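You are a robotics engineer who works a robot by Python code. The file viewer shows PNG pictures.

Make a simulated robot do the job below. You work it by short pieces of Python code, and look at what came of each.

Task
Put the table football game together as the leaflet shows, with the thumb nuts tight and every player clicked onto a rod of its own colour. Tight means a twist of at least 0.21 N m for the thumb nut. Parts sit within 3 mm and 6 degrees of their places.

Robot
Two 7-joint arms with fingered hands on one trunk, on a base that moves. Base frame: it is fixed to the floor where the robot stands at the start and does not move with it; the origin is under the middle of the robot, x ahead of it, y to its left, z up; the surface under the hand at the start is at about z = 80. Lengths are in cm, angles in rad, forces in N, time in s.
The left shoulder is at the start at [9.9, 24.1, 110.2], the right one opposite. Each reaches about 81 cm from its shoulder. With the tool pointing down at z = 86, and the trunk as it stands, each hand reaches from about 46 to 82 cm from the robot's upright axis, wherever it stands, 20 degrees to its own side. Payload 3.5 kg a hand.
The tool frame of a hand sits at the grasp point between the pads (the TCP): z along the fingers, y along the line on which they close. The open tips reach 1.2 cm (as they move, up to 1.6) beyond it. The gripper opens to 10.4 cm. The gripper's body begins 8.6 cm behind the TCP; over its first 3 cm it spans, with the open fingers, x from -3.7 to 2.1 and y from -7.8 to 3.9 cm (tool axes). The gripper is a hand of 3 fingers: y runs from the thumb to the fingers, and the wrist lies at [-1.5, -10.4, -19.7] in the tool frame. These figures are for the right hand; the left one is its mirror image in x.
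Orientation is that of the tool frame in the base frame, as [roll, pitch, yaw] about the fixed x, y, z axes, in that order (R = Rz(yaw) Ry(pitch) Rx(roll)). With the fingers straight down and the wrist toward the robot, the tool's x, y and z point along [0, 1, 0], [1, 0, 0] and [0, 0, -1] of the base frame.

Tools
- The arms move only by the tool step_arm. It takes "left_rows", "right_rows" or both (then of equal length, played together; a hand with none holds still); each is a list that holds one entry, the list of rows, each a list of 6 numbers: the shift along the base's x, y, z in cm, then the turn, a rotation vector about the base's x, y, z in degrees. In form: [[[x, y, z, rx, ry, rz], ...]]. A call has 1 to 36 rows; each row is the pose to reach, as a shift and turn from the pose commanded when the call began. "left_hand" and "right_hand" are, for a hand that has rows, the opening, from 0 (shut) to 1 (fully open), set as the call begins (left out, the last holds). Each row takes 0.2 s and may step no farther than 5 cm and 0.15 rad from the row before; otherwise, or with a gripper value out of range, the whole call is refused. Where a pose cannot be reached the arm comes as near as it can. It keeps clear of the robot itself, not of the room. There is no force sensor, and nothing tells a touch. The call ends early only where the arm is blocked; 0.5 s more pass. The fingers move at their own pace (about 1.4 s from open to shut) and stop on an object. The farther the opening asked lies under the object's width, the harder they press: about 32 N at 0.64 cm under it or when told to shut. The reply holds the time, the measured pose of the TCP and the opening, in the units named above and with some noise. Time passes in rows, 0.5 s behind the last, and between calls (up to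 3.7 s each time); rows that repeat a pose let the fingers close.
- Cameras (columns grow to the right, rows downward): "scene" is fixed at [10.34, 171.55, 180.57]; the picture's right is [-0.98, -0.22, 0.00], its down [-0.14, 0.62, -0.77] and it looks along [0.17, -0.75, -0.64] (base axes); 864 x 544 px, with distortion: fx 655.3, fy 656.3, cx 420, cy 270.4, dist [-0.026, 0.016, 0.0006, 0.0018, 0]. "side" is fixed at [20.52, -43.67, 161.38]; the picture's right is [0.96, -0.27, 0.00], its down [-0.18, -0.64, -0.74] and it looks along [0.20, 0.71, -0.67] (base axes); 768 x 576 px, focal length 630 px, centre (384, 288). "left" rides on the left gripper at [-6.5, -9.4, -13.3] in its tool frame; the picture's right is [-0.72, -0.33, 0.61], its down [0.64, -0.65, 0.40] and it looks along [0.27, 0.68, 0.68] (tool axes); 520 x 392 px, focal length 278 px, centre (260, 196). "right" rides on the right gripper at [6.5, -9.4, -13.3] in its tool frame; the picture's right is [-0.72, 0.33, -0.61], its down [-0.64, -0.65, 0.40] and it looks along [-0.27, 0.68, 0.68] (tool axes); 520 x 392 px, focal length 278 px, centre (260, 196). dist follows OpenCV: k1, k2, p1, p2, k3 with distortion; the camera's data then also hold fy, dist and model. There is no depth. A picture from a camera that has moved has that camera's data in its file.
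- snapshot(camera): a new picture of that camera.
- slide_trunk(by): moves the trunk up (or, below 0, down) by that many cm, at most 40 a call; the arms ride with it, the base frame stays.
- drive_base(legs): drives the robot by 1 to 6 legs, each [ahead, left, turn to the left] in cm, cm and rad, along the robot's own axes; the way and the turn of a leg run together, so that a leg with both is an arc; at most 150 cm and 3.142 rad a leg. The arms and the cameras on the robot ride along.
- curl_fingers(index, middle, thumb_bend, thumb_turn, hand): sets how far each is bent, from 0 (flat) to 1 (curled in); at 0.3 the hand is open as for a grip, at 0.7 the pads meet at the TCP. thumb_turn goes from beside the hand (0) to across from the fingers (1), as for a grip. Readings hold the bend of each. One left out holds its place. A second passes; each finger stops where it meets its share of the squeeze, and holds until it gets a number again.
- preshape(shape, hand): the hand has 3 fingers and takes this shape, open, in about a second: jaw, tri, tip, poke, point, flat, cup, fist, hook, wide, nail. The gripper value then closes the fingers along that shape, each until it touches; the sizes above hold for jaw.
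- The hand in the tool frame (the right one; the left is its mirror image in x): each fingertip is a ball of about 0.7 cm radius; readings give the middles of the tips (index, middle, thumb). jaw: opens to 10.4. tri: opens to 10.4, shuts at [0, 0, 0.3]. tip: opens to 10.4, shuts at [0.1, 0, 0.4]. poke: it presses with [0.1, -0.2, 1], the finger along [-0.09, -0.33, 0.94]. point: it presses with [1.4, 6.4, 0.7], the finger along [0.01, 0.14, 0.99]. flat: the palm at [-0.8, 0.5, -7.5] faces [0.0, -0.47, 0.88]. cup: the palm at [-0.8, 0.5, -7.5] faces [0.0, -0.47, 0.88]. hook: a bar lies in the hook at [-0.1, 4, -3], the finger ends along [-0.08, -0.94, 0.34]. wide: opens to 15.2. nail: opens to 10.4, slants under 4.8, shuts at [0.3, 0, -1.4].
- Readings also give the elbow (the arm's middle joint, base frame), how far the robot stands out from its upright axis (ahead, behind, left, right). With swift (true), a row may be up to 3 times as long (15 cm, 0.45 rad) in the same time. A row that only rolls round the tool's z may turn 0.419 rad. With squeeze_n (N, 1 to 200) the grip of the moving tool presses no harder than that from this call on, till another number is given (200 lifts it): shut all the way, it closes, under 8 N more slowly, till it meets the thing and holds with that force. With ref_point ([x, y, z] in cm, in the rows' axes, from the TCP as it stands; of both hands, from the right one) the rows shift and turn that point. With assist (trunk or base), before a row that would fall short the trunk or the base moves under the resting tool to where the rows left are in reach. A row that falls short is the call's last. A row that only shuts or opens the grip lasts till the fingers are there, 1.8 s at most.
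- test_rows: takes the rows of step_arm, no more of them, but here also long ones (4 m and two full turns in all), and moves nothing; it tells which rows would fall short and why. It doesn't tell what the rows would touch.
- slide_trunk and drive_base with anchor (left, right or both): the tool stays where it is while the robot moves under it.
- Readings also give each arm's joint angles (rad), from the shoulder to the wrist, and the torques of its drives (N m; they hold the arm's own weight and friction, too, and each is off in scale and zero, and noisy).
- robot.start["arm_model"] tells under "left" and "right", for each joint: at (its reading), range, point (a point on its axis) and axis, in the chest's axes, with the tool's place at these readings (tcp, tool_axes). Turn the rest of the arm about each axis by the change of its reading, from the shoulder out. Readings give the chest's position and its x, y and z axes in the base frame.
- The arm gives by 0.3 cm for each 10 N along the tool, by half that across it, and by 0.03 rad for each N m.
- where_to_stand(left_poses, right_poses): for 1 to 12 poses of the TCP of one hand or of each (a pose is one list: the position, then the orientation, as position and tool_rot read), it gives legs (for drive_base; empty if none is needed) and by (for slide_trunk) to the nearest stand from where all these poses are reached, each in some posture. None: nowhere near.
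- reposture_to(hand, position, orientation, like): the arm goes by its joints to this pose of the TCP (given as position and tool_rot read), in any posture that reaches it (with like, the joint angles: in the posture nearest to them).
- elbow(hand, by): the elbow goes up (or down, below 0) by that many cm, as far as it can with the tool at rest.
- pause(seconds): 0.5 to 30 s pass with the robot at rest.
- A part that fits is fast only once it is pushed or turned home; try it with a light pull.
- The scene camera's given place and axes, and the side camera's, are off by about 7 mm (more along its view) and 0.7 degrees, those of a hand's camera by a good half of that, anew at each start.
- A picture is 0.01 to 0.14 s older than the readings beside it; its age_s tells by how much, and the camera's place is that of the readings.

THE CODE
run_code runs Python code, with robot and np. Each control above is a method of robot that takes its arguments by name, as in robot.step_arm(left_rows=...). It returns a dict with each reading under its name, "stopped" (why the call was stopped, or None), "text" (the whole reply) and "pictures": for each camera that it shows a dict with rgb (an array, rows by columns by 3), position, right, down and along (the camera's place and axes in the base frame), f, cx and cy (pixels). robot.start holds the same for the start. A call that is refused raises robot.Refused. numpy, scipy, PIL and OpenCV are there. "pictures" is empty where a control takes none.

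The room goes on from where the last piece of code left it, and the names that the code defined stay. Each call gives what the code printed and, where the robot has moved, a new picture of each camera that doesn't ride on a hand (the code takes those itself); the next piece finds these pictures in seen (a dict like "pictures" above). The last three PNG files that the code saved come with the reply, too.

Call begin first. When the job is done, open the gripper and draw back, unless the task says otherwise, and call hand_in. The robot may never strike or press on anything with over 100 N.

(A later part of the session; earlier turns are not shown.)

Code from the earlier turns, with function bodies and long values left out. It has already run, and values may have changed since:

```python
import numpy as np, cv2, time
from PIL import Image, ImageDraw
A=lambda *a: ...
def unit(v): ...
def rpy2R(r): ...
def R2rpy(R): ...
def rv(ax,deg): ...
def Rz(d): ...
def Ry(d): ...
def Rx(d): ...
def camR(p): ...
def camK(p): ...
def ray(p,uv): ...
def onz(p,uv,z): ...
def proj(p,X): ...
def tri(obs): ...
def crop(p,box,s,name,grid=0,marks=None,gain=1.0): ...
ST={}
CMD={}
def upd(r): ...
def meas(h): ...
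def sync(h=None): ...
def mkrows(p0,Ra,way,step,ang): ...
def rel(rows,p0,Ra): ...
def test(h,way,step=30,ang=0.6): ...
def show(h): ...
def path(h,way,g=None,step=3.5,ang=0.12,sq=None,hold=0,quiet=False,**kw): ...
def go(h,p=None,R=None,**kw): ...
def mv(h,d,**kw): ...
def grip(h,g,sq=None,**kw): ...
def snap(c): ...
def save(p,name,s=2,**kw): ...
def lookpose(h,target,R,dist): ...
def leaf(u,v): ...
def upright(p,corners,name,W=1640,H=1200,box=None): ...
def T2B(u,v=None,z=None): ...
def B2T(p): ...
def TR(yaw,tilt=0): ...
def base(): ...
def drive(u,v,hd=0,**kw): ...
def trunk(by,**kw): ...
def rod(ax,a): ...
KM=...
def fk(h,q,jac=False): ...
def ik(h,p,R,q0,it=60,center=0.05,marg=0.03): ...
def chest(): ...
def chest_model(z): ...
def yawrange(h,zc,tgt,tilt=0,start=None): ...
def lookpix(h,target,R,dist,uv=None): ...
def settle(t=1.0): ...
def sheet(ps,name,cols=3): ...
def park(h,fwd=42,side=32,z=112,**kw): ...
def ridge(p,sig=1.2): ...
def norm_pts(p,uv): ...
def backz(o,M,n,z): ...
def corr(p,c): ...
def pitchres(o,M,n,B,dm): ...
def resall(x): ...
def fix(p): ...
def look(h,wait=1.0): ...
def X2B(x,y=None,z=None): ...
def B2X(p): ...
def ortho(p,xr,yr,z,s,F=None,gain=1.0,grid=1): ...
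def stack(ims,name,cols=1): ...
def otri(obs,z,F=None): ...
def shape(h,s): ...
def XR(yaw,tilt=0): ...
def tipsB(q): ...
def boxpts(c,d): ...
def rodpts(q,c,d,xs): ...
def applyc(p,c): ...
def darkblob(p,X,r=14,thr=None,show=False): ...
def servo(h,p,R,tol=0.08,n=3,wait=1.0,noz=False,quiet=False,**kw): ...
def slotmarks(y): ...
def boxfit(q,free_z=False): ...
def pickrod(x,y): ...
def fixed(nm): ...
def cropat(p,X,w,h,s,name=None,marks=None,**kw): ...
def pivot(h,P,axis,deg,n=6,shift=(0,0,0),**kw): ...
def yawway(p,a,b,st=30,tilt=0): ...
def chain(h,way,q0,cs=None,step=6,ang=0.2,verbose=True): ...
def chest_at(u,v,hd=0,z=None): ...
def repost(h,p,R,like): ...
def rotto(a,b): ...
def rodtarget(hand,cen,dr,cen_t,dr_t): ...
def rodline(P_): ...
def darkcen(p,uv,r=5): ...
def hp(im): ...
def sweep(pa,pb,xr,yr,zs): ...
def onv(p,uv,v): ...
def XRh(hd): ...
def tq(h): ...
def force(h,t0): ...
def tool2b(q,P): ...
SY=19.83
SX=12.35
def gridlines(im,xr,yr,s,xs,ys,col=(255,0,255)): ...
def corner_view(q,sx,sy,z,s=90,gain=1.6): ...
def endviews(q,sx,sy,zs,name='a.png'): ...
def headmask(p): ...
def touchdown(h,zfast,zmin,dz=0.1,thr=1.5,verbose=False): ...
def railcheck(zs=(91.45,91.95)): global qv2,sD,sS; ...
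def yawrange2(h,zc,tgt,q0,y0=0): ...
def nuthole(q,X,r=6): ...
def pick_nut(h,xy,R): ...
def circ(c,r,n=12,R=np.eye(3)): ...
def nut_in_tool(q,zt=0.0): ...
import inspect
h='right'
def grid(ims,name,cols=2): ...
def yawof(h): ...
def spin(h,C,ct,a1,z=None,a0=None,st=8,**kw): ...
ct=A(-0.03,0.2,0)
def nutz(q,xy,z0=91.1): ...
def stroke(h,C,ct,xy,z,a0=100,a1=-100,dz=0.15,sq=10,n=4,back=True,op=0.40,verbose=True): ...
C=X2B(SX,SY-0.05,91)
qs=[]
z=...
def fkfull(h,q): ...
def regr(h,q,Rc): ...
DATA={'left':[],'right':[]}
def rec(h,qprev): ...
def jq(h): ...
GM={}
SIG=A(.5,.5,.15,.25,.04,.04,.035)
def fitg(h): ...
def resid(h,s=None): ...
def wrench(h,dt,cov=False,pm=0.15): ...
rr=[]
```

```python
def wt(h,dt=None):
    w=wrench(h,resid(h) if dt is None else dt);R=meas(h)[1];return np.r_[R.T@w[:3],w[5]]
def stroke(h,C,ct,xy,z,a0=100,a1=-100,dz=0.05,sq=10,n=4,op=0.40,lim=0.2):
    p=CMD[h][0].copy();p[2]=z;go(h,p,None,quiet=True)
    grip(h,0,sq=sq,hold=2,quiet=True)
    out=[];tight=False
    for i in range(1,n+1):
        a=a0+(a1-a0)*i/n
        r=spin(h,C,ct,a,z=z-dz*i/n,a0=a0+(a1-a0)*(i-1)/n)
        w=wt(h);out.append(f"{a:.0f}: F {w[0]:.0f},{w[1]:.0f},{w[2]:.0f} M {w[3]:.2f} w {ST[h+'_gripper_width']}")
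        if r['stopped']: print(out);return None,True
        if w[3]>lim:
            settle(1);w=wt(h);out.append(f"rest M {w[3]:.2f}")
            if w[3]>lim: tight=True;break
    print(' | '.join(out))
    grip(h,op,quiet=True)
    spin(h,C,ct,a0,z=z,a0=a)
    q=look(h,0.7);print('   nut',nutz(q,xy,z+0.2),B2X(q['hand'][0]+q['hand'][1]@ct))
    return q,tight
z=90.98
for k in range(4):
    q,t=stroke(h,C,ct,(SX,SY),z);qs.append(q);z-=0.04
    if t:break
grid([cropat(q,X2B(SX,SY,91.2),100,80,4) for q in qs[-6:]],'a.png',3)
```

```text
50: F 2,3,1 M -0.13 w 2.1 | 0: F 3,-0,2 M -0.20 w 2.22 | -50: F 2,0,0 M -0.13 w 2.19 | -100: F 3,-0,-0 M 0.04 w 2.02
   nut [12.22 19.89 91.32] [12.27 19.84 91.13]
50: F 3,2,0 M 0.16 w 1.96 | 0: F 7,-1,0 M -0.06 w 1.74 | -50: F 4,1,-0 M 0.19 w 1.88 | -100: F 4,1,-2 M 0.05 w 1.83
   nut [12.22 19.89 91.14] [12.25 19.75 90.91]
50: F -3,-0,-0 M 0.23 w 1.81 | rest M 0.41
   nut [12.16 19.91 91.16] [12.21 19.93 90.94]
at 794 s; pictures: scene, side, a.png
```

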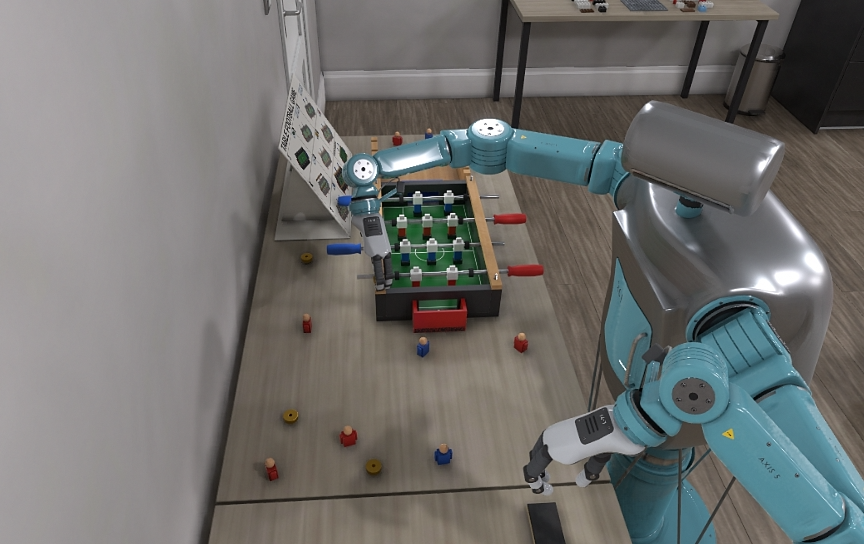

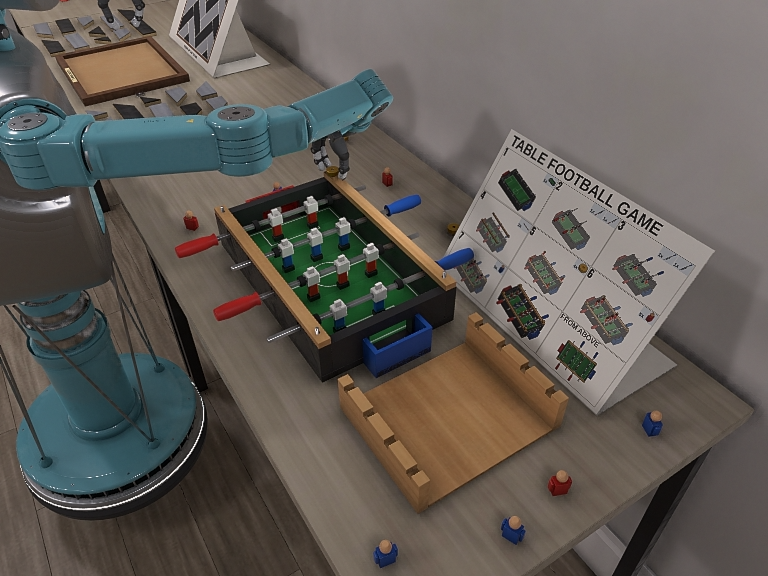

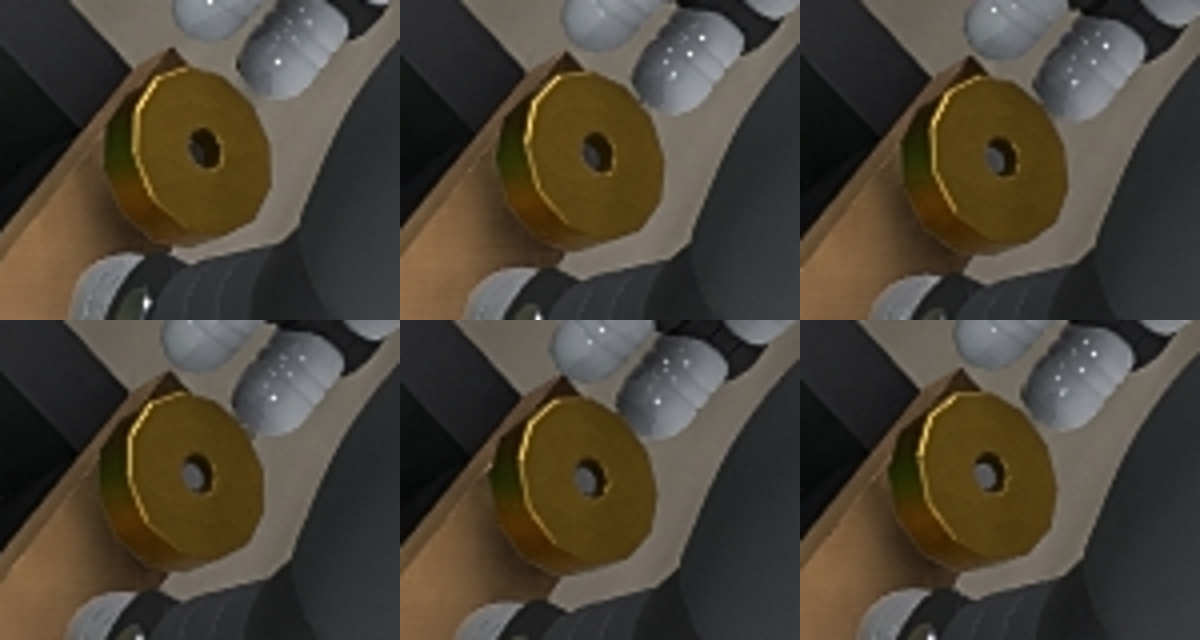

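```python
from scipy.ndimage import map_coordinates
def facet(q,xy,z0=91.1,dbg=False):
    X=nutz(q,xy,z0);c=X2B(*X);o=A(q['position']);ph0=np.arctan2(*(c-o)[[1,0]])
    rgb=q['rgb'].astype(float);ths=ph0+np.radians(np.arange(-180,180,2));rs=np.arange(1.05,1.7,0.01)
    P=c+np.stack([np.outer(np.cos(ths),rs),np.outer(np.sin(ths),rs),np.zeros((len(ths),len(rs)))],-1)
    uv=proj(q,P.reshape(-1,3));I=np.stack([map_coordinates(rgb[...,k],[uv[:,1],uv[:,0]],order=3) for k in range(3)],-1).reshape(len(ths),len(rs),3)
    g=(I[...,0]-I[...,2])/(I.sum(-1)+30)
    gi=g[:,:8].mean(1,keepdims=True);go_=g[:,-8:].mean(1,keepdims=True)
    ok=(gi-go_)[:,0]>0.15
    r=rs[0]+0.01*np.clip((g-go_)/(gi-go_+1e-9),0,1).sum(1)
    ok&=np.abs(ths-ph0)<np.radians(95)
    t=ths[ok];M=np.c_[np.ones(len(t)),np.cos(t),np.sin(t),np.cos(2*t),np.sin(2*t),np.cos(3*t),np.sin(3*t),np.cos(12*t),np.sin(12*t)]
    x=np.linalg.lstsq(M,r[ok],rcond=None)[0]
    return round((np.degrees(np.arctan2(x[-1],x[-2]))/12)%30,1),round(np.hypot(x[-1],x[-2]),3),int(ok.sum()),round(float(np.median(r[ok])),2)
for q in qs: print(facet(q,(SX,SY)),nutz(q,(SX,SY)))
```

```text
(np.float64(25.9), np.float64(0.017), 94, 1.33) [12.25 19.87 91.49]
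(np.float64(12.3), np.float64(0.017), 95, 1.33) [12.25 19.88 91.43]
(np.float64(20.1), np.float64(0.014), 94, 1.34) [12.26 19.87 91.38]
(np.float64(8.7), np.float64(0.018), 93, 1.31) [12.21 19.89 91.41]
(np.float64(25.6), np.float64(0.01), 94, 1.29) [12.21 19.89 91.33]
(np.float64(13.9), np.float64(0.014), 93, 1.27) [12.3  19.85 91.35]
(np.float64(6.3), np.float64(0.008), 95, 1.26) [12.22 19.89 91.32]
(np.float64(21.4), np.float64(0.011), 95, 1.26) [12.22 19.89 91.14]
(np.float64(18.5), np.float64(0.01), 93, 1.28) [12.16 19.91 91.16]
at 794 s; pictures: none, as the robot has not moved
```

```python
ct=A(0.03,0.2,0)
spin(h,C,ct,-10,z=90.98,a0=100)
settle(1.5);r0=resid(h);print('free',r0,wt(h))
q=look(h,0);print('open',facet(q,(SX,SY)),nutz(q,(SX,SY)));ims=[q]
grip(h,0,sq=10,hold=2,quiet=True)
for a in (-10,-20,-30,-45,-60,-75,-90):
    spin(h,C,ct,a);settle(1.2)
    q=look(h,0);ims.append(q)
    print(a,wt(h).round(2),wt(h,resid(h)-r0).round(2),resid(h)[4:],ST[h+'_gripper_width'],q['tips'][:,0],facet(q,(SX,SY)))
grip(h,0.4,quiet=True);q=look(h,1.5);ims.append(q);print('open',wt(h),resid(h),facet(q,(SX,SY)),nutz(q,(SX,SY)))
grid([cropat(q,X2B(SX,SY,91.2),80,70,5) for q in ims],'a.png',3)
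```

```text
free [ 0.21  0.26 -0.01  0.    0.    0.01 -0.02] [ 0.26  0.07  0.14 -0.05]
open (np.float64(24.0), np.float64(0.009), 74, 1.25) [12.25 19.73 91.35]
-10 [-0.79  0.98  0.64 -0.  ] [-1.04  0.91  0.49  0.05] [0.1  0.17 0.02] 2.2 [ 0.9  -0.89  0.05] (np.float64(22.0), np.float64(0.003), 73, 1.22)
-20 [-1.31 -1.72 -0.36  0.08] [-1.55 -1.73 -0.49  0.13] [-0.14  0.25  0.15] 2.19 [ 0.82 -0.89 -0.19] (np.float64(16.1), np.float64(0.012), 72, 1.24)
-30 [-3.02 -2.88 -0.11  0.23] [-3.24 -2.83 -0.22  0.27] [-0.4   0.45  0.35] 2.08 [ 0.97 -0.89 -0.16] (np.float64(1.4), np.float64(0.013), 82, 1.25)
-45 [ 0.1  -0.48 -2.13  0.11] [-0.06 -0.37 -2.22  0.15] [ 0.22 -0.09  0.03] 2.17 [ 0.97 -0.95  0.18] (np.float64(18.0), np.float64(0.023), 70, 1.24)
-60 [-2.65 -1.85  0.32  0.19] [-2.75 -1.7   0.25  0.22] [-0.51  0.18  0.24] 2.18 [ 0.85 -0.94 -0.07] (np.float64(1.9), np.float64(0.02), 92, 1.26)
-75 [-3.47 -1.21  1.28  0.31] [-3.51 -1.04  1.22  0.34] [-0.58  0.26  0.37] 2.09 [ 0.85 -0.92 -0.27] (np.float64(18.8), np.float64(0.01), 85, 1.4)
-90 [ 2.56  0.01 -1.04 -0.03] [ 2.58  0.18 -1.08 -0.01] [ 0.47 -0.33 -0.13] 2.22 [ 0.96 -0.9   0.16] (np.float64(0.7), np.float64(0.011), 80, 1.19)
open [ 0.13 -0.14  0.22 -0.05] [ 0.03  0.15  0.02  0.07 -0.04 -0.03 -0.03] (np.float64(24.8), np.float64(0.006), 95, 1.29) [12.33 19.85 91.36]
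at 817 s; pictures: scene, side, a.png
```

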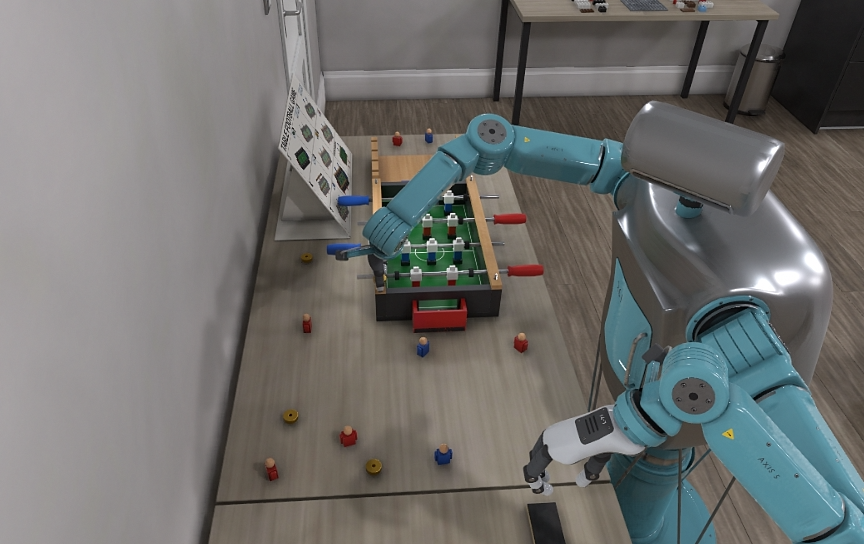

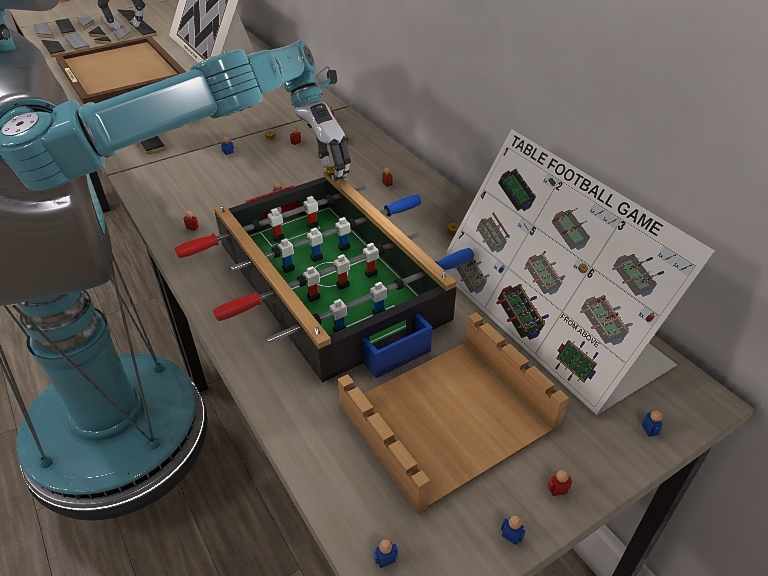

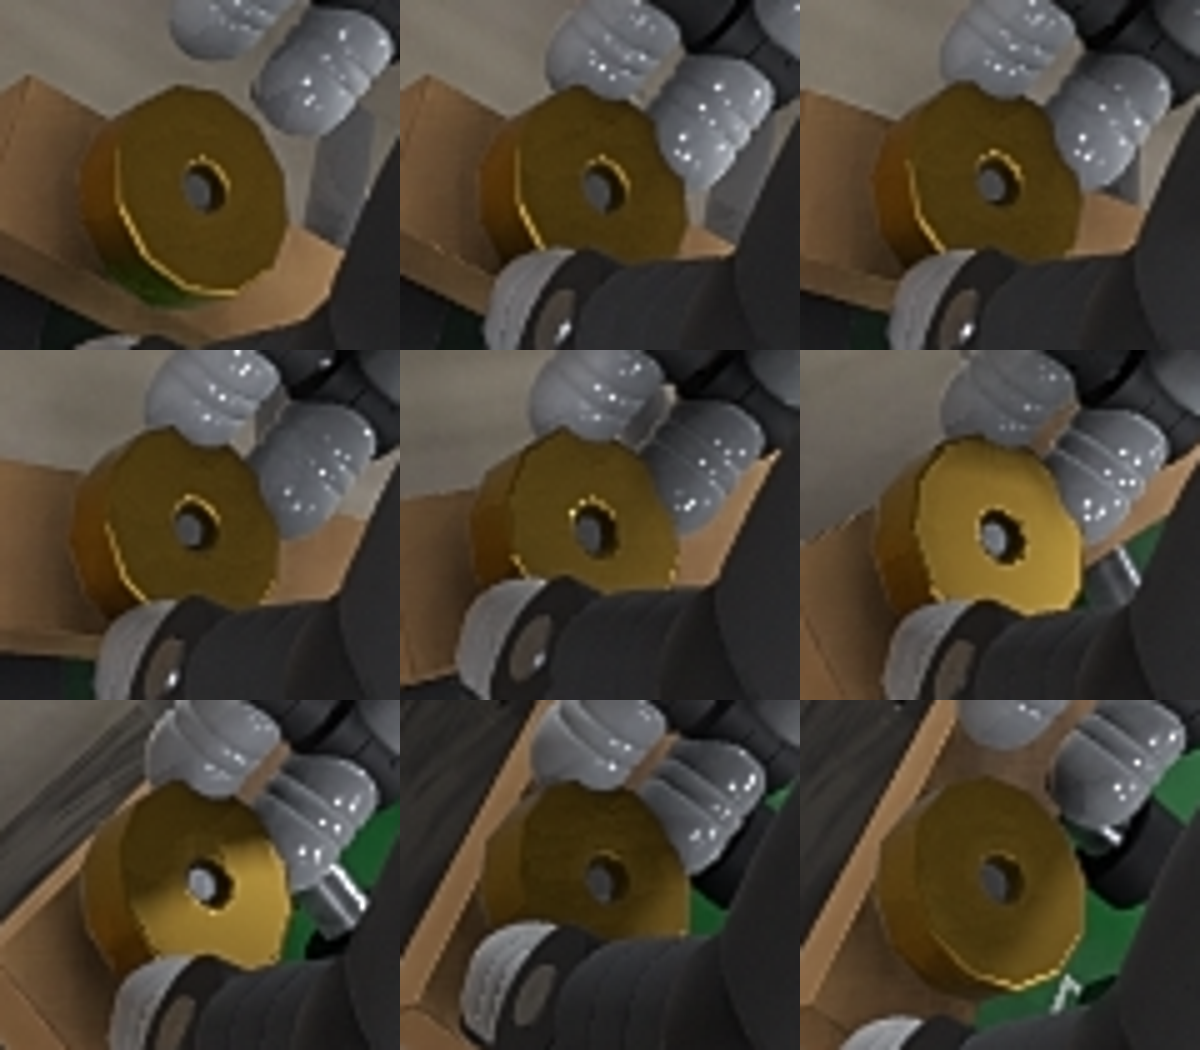

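```python
mv(h,(0,0,5),quiet=True)
p=CMD[h][0]
way=yawway(p,-90,0,30)+[(X2B(10,14,98),XR(0,25)),(X2B(12,14,96),XR(0,48))]
print(test(h,way))
path(h,way)
go(h,X2B(14,14.5,94.0),None,step=1.5)
q=look(h,1);print(B2X(q['position']))
save(q,'b.png',2)
mk=[X2B(SX,SY,z) for z in (88.47,89.47,90.87,91.3)]
grid([cropat(q,X2B(SX,SY,90.2),90,70,7),cropat(q,X2B(SX,SY,90.2),90,70,7,marks=np.array(mk))],'a.png')
```

```text
every row is in reach
right fingertips at the last pose, as now bent (base frame): [[43.8, 67.5, 97.9], [44.3, 65.7, 97.9], [40.4, 65.5, 93.8]]
right p [42.14 66.08 95.9 ] err [ 0.11  0.14 -0.1 ] rerr [ 0.19 -0.05  0.33] w 4.18 q [1.812, 1.119, -2.053, 2.185, -0.342, -1.107, 1.944]
right p [43.93 67.13 94.16] err [0.13 0.14 0.16] rerr [ 0.19 -0.05  0.33] w 4.18 q [1.756, 1.045, -2.039, 2.077, -0.374, -1.091, 1.991]
[-2.54 21.23 96.25]
at 825 s; pictures: scene, side, b.png, a.png
```

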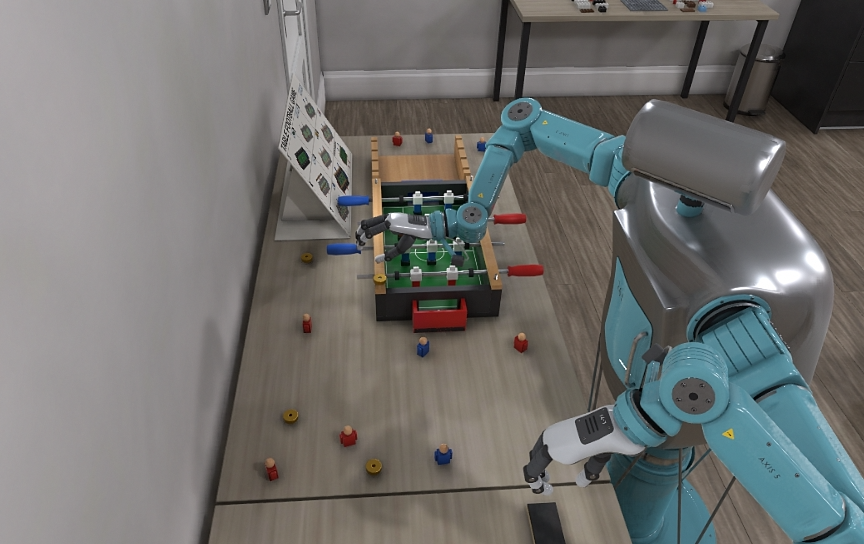

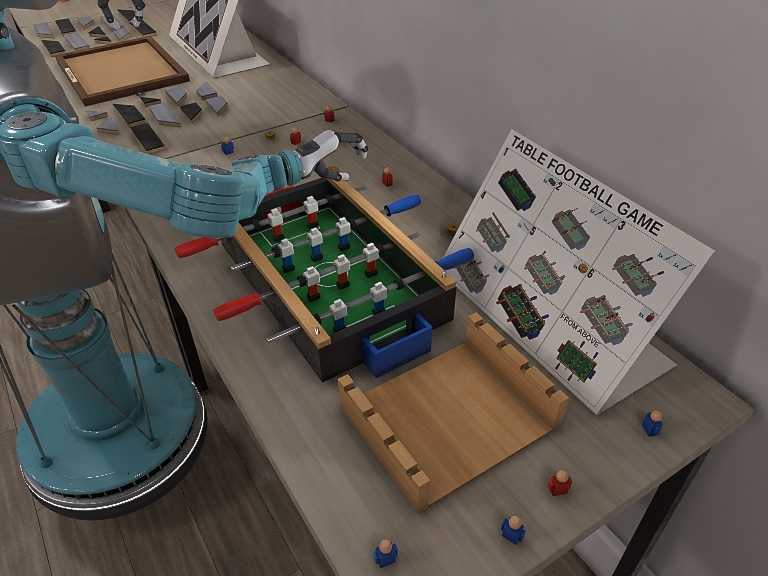

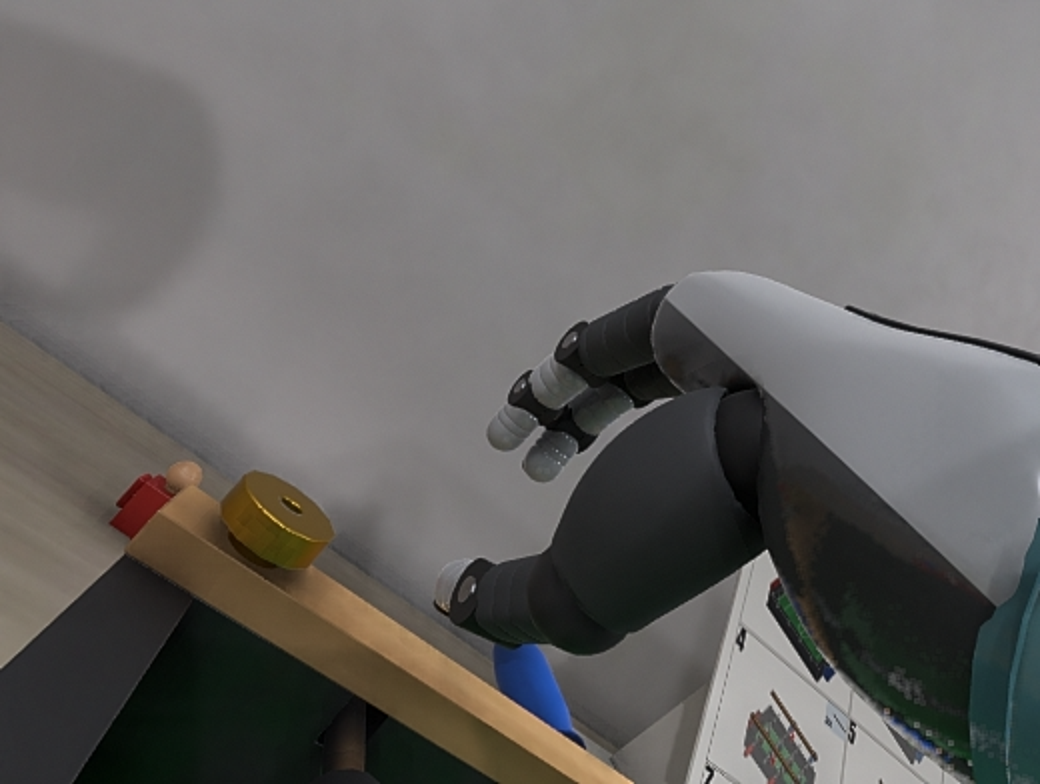

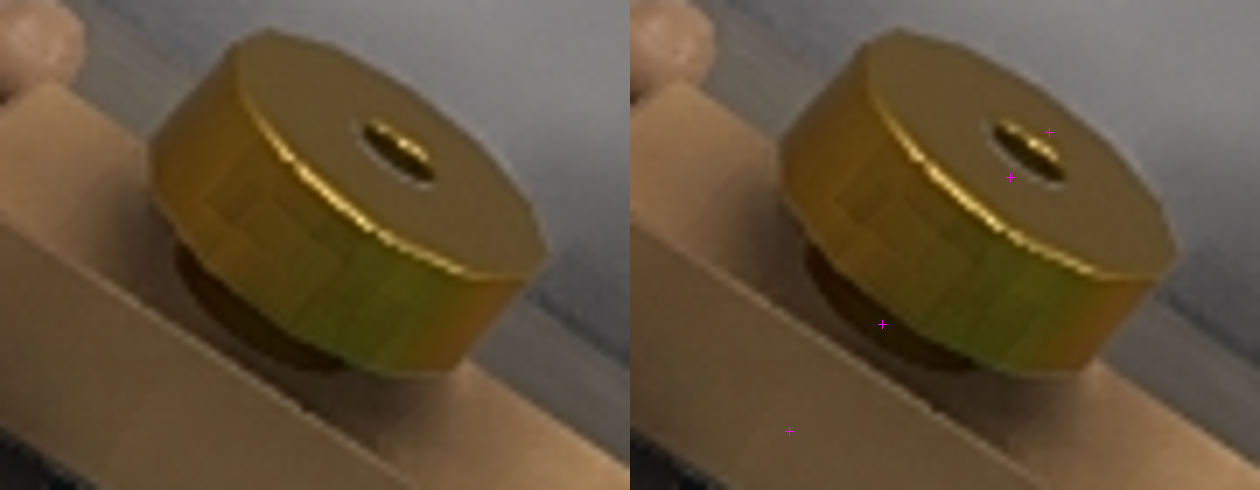

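```python
def overlay(q,X,w,h_,s,curves,gain=None):
    u=proj(q,X);box=[int(round(b)) for b in (u[0]-w/2,u[1]-h_/2,u[0]+w/2,u[1]+h_/2)]
    im=crop(q,box,s,**({} if gain is None else {'gain':gain}));d=ImageDraw.Draw(im)
    for c,col in curves:
        uv=(np.atleast_2d(proj(q,np.array(c)))+.5-box[:2])*s
        for a in uv: d.ellipse([a[0]-1,a[1]-1,a[0]+1,a[1]+1],fill=col)
    return im
def ring(x,y,z,r,n=40): return [X2B(x+r*np.cos(t),y+r*np.sin(t),z) for t in np.linspace(0,2*np.pi,n,endpoint=False)]
def seg(a,b,n=40): return [X2B(*(A(*a)+(A(*b)-A(*a))*t)) for t in np.linspace(0,1,n)]
cv=[(ring(SX,SY,91.12,1.3),'red'),(ring(SX,SY,90.22,1.3),'red'),(ring(SX,SY,89.52,0.8),'cyan'),(seg((11.25,16,89.47),(11.25,22,89.47)),'lime'),(seg((11.25,16,88.47),(11.25,22,88.47)),'lime'),(seg((13.45,16,89.47),(13.45,22,89.47)),'lime'),(seg((11.25,22,89.47),(13.45,22,89.47),15),'lime')]
grid([overlay(q,X2B(SX,SY,89.9),110,100,6,cv,1.6),overlay(q,X2B(SX,SY,89.9),110,100,6,[],1.6)],'a.png')
qlow=q
```

```text
Traceback (most recent call last):
  File "code108", line 11, in <module>
    grid([overlay(q,X2B(SX,SY,89.9),110,100,6,cv,1.6),overlay(q,X2B(SX,SY,89.9),110,100,6,[],1.6)],'a.png')
          ~~~~~~~^^^^^^^^^^^^^^^^^^^^^^^^^^^^^^^^^^^^
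  File "code108", line 3, in overlay
    im=crop(q,box,s,**({} if gain is None else {'gain':gain}));d=ImageDraw.Draw(im)
TypeError: crop() missing 1 required positional argument: 'name'
at 825 s; pictures: none, as the robot has not moved
```

```python
def overlay(q,X,w,h_,s,curves,gain=None):
    u=proj(q,X);box=[int(round(b)) for b in (u[0]-w/2,u[1]-h_/2,u[0]+w/2,u[1]+h_/2)]
    im=crop(q,box,s,None,**({} if gain is None else {'gain':gain}));d=ImageDraw.Draw(im)
    for c,col in curves:
        uv=(np.atleast_2d(proj(q,np.array(c)))+.5-box[:2])*s
        for a in uv: d.ellipse([a[0]-1,a[1]-1,a[0]+1,a[1]+1],fill=col)
    return im
grid([overlay(q,X2B(SX,SY,89.9),110,100,6,cv,1.6),overlay(q,X2B(SX,SY,89.9),110,100,6,[],1.6)],'a.png')
qlow=q
```

```text
at 825 s; pictures: a.png
```

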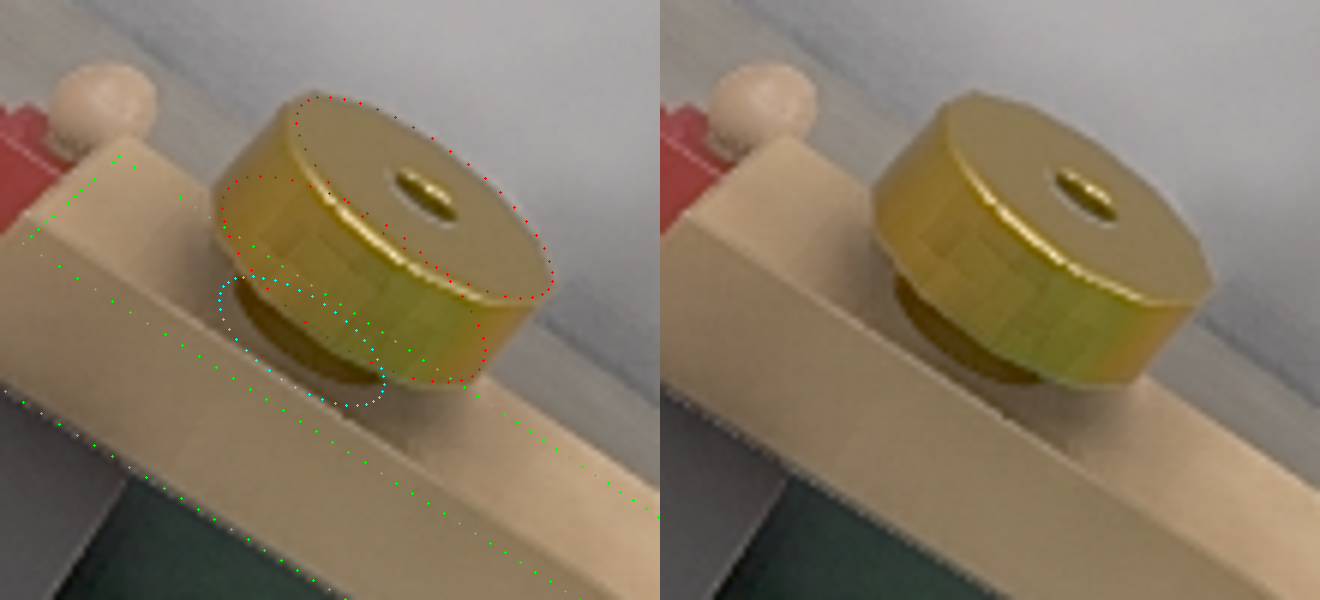

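```python
def tighten(h,C,ct,xy,z,a0=-30,sq=18,target=0.42,da=4,nmax=14):
    spin(h,C,ct,a0,z=z)
    settle(1.5);r0=resid(h);qa=look(h,0);fa=facet(qa,xy)
    grip(h,0,sq=sq,hold=2,quiet=True);best=0;a=a0
    for i in range(nmax):
        if i: a-=da;spin(h,C,ct,a)
        settle(1.2);rs=resid(h);settle(0.5);rs=(rs+resid(h))/2;w=wt(h,rs-r0);best=max(best,w[3])
        print(a,w.round(2),(rs-r0)[4:],ST[h+'_gripper_width'],np.array(ST[h+'_fingertips'])[:,0])
        if w[3]>target: break
    grip(h,0.4,quiet=True);spin(h,C,ct,a0);qb=look(h,1.5)
    print('best',round(best,2),'facet',fa,facet(qb,xy),'zero',wt(h,resid(h)-r0))
    return qa,qb
path(h,[(X2B(12,16,97),XR(0,30)),(X2B(SX-0.2,SY,96),XR(0,0))],quiet=True)
p=C-XR(0)@ct;p[2]=91.05
go(h,p,XR(0),step=1.5)
qa,qb=tighten(h,C,ct,(SX,SY),91.05)
grid([cropat(q,X2B(SX,SY,91.1),80,70,7) for q in (qa,qb)],'a.png',2)
```

```text
right p [40.48 71.5  91.18] err [-0.05  0.01  0.13] rerr [ 0.14 -0.05  0.1 ] w 4.18 q [2.065, 0.75, -2.046, 1.789, 1.091, -0.965, 1.253]
-30 [ 1.01  0.06 -0.08 -0.05] [ 0.04 -0.19 -0.08] 2.07 [ 0.86 -0.9   0.04]
-34 [ 2.29  2.05 -0.15 -0.06] [ 0.44 -0.33 -0.15] 2.02 [ 0.86 -0.79 -0.09]
-38 [3.55 1.2  0.12 0.06] [ 0.43 -0.67 -0.07] 2.01 [ 0.83 -0.83  0.  ]
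-42 [3.52 1.48 0.01 0.1 ] [ 0.51 -0.63 -0.02] 2.01 [ 0.83 -0.83 -0.09]
-46 [ 3.36  1.67 -0.31  0.13] [ 0.59 -0.56  0.01] 1.91 [ 0.95 -0.81  0.12]
-50 [ 3.94  0.55 -0.06  0.18] [ 0.52 -0.78  0.04] 1.9 [ 0.95 -0.81 -0.03]
-54 [ 3.2   0.21 -0.19  0.2 ] [ 0.41 -0.67  0.07] 1.91 [ 0.94 -0.97 -0.03]
-58 [4.6  1.82 0.08 0.18] [ 0.81 -0.74  0.  ] 2.0 [ 0.86 -0.88 -0.03]
-62 [ 3.94  0.69 -0.53  0.23] [ 0.66 -0.72  0.07] 2.0 [ 0.86 -0.88 -0.03]
-66 [ 3.62 -0.66 -0.28  0.26] [ 0.45 -0.8   0.12] 2.0 [ 0.86 -0.88 -0.03]
-70 [5.4  1.11 0.13 0.22] [ 0.87 -0.9   0.02] 1.98 [ 0.86 -0.88 -0.03]
-74 [ 5.54  1.77 -0.39  0.22] [ 1.   -0.8   0.02] 1.98 [ 0.92 -0.88 -0.03]
-78 [ 6.09 -0.57 -0.38  0.24] [ 0.86 -1.14  0.03] 1.98 [ 0.92 -0.88 -0.03]
-82 [ 5.1  -0.23 -0.32  0.28] [ 0.77 -0.93  0.1 ] 1.98 [ 0.92 -0.93 -0.11]
best 0.28 facet (np.float64(29.7), np.float64(0.009), 59, 1.27) (np.float64(2.6), np.float64(0.017), 56, 1.29) zero [-0.16 -0.1  -0.04  0.03]
at 869 s; pictures: scene, side, a.png
```

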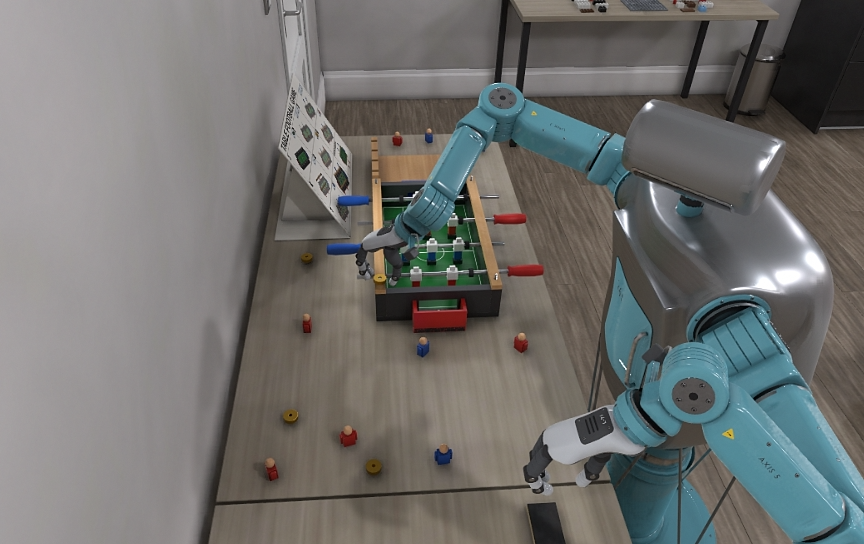

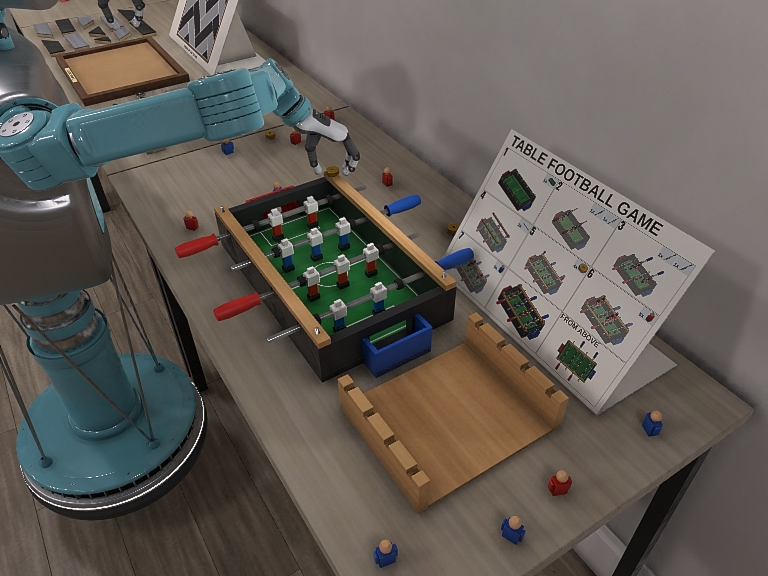

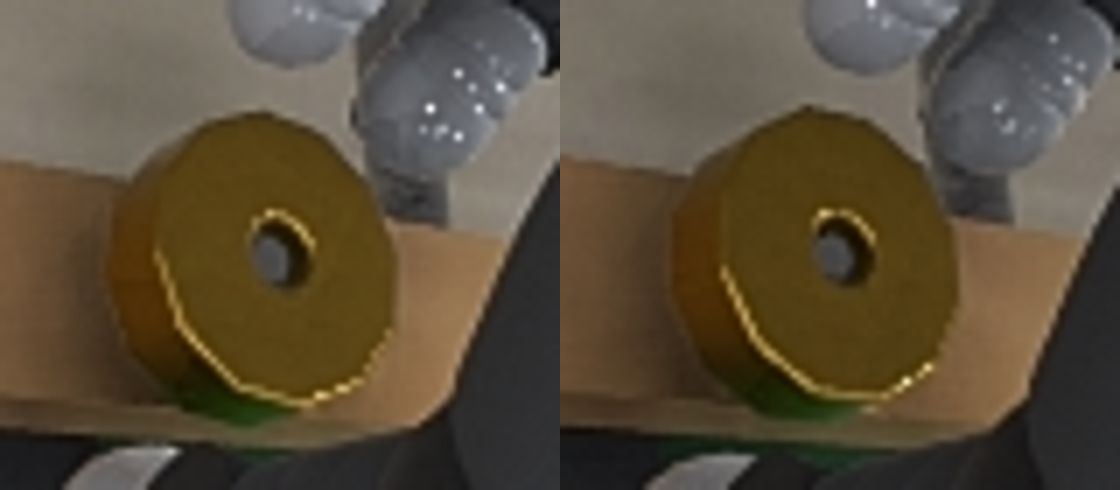

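```python
ct=A(0.06,0.2,0)
qa,qb=tighten(h,C,ct,(SX,SY),91.05,sq=26,da=5,target=0.42,nmax=13)
grid([cropat(q,X2B(SX,SY,91.1),80,70,7) for q in (qa,qb)],'a.png',2)
```

```text
-30 [-4.66 -0.48  1.36  0.06] [-0.4   0.86  0.18] 1.91 [ 0.86 -0.79  0.1 ]
-35 [-2.89  0.78  1.99  0.17] [-0.19  0.5   0.23] 1.83 [ 0.93 -0.79  0.  ]
-40 [-3.01  0.76  1.13  0.26] [-0.13  0.51  0.33] 1.76 [ 0.93 -0.99 -0.12]
-45 [-2.96  1.69  0.57  0.4 ] [0.01 0.49 0.43] 1.8 [ 0.93 -0.99 -0.21]
-50 [-6.04  1.66  0.21  0.63] [-0.22  0.93  0.68] 1.77 [ 0.93 -0.99 -0.21]
best 0.63 facet (np.float64(3.8), np.float64(0.016), 55, 1.28) (np.float64(2.1), np.float64(0.018), 54, 1.27) zero [ 0.03  0.12 -0.02  0.01]
at 888 s; pictures: scene, side, a.png
```

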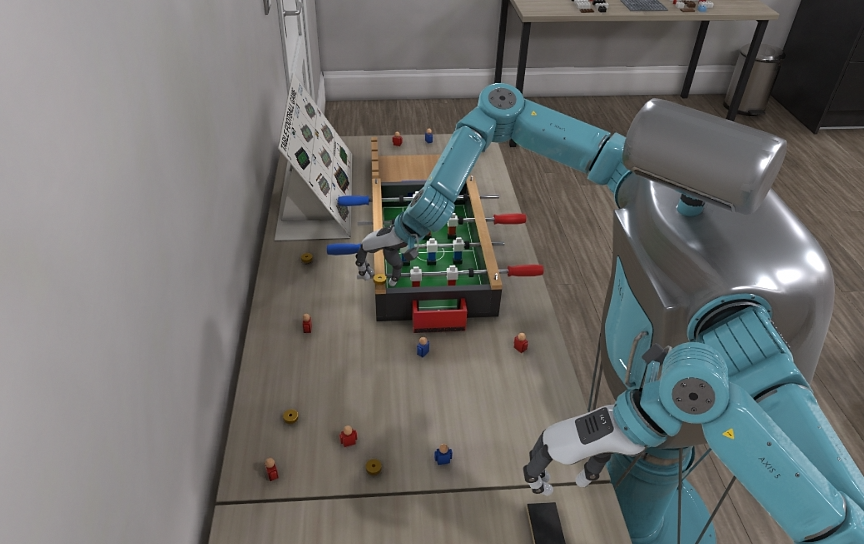

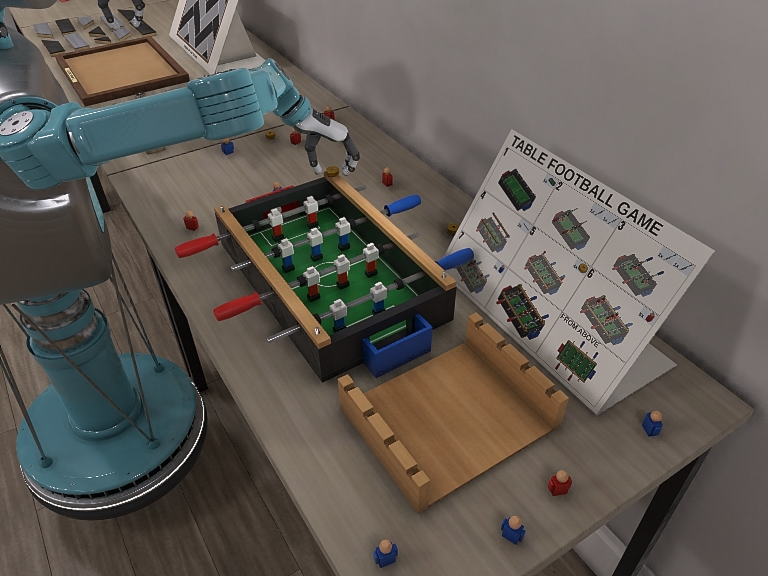

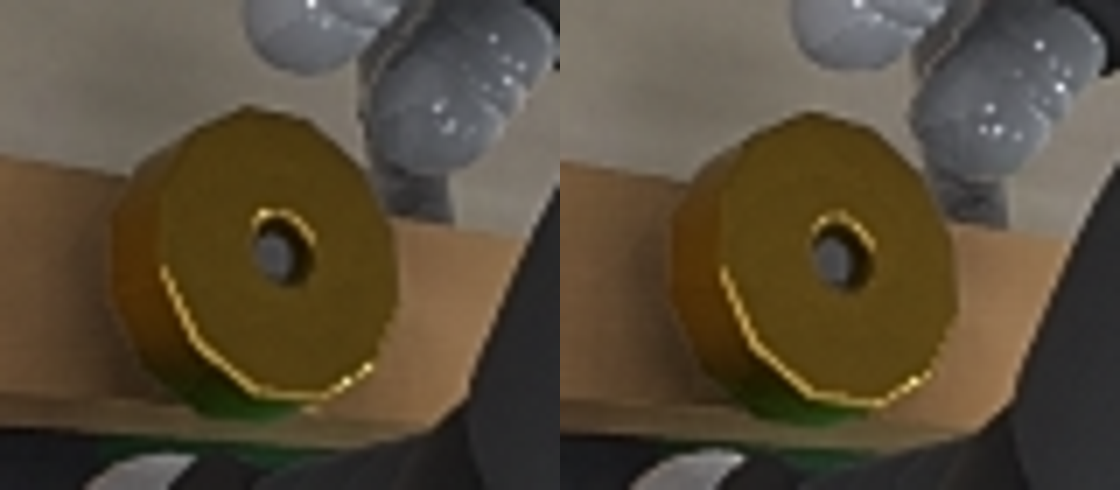

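```python
mv(h,(0,0,6),quiet=True,sq=10)
go(h,X2B(8,24,103),XR(0))
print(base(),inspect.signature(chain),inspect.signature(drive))
q0=jq('right')
def reach(h,way,u,v,hd,z=112.5,q0=None):
    return chain(h,way,jq(h) if q0 is None else q0,chest_at(u,v,hd,z))
for (u,v,hd) in [(-0.65,77.66,0),(-1,100,0),(-1,110,0),(-2.5,100,30),(-2.5,90,30)]:
    print((u,v,hd))
    for n,xy in (('n4',(14.54,59)),('n3',(30.6,47))):
        for yw in (0,30):
            print('  ',n,yw,reach('right',[(X2B(*xy,95),XR(yw)),(X2B(*xy,81.4),XR(yw))],u,v,hd))
```

```text
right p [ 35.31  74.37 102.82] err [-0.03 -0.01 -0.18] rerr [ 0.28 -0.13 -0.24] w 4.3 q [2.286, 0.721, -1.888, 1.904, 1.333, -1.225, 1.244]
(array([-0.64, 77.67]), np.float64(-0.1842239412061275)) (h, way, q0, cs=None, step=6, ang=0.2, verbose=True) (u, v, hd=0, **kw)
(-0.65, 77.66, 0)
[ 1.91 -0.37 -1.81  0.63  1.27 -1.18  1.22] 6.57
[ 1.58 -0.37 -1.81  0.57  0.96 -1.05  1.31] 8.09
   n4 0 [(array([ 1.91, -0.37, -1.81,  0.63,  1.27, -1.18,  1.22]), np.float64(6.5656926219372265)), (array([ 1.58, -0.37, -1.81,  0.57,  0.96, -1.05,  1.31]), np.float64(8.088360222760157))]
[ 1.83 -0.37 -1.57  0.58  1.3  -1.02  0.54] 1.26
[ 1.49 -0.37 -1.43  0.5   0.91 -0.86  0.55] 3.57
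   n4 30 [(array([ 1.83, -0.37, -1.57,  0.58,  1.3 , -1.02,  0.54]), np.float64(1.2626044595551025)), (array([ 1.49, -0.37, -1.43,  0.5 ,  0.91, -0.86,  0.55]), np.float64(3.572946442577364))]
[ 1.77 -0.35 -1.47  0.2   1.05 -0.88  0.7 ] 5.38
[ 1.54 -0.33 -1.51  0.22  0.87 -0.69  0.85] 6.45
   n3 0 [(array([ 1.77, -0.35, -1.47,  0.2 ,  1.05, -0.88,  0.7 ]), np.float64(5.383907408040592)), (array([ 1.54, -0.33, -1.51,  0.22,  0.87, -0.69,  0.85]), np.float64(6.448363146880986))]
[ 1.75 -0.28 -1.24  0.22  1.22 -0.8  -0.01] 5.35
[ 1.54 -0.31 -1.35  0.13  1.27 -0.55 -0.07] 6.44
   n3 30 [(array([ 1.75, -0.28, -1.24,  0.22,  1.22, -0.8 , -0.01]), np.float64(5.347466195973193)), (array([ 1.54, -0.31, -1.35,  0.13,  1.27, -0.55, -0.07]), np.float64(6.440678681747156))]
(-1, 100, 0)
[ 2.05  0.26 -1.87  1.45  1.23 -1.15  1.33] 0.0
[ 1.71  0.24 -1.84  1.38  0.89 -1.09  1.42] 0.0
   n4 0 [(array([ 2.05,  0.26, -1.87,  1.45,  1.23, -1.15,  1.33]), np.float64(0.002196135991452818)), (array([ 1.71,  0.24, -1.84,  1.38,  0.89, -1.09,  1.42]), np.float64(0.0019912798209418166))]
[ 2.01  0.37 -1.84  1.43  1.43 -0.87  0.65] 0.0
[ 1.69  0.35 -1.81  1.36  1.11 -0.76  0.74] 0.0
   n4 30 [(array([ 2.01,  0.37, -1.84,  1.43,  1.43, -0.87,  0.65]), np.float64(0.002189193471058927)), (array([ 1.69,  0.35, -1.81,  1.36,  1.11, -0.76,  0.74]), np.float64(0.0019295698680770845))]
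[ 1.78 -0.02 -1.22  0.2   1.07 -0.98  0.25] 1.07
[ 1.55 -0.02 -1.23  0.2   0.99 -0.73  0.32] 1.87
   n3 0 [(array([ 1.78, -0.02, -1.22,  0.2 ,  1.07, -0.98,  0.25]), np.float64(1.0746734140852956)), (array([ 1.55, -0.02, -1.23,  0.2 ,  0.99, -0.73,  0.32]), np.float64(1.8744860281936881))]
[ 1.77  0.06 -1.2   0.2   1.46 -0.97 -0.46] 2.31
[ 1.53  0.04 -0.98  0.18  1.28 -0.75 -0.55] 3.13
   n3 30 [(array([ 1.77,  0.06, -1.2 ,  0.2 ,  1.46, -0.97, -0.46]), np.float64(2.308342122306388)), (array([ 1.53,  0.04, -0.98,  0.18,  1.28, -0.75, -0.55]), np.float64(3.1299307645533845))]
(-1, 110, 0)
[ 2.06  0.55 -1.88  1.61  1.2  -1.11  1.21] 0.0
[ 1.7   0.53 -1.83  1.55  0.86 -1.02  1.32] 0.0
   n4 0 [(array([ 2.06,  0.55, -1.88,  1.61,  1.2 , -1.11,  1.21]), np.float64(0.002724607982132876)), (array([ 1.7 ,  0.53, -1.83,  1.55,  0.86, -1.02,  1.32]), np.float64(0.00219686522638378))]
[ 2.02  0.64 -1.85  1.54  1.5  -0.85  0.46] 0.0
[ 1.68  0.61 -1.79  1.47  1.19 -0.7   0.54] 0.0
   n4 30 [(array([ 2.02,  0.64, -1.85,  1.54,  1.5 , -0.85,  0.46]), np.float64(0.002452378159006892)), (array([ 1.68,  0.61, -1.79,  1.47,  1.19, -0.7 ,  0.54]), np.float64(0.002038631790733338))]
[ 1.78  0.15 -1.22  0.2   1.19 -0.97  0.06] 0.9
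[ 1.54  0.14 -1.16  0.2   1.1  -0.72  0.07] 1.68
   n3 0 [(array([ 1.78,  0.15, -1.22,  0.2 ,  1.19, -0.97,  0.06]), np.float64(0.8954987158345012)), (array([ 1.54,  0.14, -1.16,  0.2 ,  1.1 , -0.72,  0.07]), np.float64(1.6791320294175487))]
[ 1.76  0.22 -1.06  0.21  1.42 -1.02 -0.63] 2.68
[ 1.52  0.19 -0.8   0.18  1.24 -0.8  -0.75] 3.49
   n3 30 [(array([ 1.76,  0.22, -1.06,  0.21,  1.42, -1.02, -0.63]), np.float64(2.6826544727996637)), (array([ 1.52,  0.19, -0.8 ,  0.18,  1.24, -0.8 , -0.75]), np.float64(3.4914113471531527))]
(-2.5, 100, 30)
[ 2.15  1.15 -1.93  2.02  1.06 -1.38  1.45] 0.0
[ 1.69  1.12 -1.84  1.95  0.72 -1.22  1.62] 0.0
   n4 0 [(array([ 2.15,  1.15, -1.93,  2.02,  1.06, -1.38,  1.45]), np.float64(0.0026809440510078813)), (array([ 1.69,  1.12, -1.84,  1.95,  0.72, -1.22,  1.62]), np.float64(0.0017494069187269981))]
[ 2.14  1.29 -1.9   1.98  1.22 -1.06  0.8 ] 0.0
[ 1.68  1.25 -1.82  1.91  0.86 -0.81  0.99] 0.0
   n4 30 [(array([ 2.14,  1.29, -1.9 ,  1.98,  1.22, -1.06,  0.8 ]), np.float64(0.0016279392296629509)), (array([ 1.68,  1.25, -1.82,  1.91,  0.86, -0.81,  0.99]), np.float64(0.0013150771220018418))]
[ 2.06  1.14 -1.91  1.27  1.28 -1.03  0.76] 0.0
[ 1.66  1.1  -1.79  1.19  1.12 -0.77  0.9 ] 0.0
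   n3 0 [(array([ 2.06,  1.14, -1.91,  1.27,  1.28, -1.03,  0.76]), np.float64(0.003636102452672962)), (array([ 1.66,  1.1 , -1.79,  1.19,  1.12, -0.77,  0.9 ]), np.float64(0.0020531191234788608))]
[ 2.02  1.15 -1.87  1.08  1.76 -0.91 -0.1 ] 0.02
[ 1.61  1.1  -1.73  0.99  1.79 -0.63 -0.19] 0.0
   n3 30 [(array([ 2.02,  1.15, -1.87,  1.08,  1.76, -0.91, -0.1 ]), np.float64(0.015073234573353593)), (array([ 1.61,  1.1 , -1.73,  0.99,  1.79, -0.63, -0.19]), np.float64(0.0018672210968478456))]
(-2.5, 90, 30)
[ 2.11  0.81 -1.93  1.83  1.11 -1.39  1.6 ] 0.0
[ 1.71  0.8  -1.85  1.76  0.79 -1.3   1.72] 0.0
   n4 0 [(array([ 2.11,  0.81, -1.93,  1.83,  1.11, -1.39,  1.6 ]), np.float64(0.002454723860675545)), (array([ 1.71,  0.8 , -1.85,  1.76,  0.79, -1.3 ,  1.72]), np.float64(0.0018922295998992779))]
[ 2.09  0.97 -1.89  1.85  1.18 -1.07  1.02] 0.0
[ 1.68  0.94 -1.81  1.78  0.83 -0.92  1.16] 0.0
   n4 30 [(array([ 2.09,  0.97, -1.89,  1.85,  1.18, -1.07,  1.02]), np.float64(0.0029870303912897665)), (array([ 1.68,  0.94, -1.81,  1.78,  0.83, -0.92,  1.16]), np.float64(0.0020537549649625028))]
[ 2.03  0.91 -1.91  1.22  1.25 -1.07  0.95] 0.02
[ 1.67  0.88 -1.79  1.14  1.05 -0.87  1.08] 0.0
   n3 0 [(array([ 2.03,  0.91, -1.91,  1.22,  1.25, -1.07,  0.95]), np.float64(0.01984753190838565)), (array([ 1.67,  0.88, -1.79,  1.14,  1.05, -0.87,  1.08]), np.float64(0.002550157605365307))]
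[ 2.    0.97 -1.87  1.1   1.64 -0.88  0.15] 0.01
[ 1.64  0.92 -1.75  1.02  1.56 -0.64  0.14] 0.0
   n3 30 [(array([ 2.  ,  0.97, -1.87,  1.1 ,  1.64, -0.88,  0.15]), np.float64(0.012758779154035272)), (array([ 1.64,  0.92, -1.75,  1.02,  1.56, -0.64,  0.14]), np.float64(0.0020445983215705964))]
at 891 s; pictures: scene, side
```

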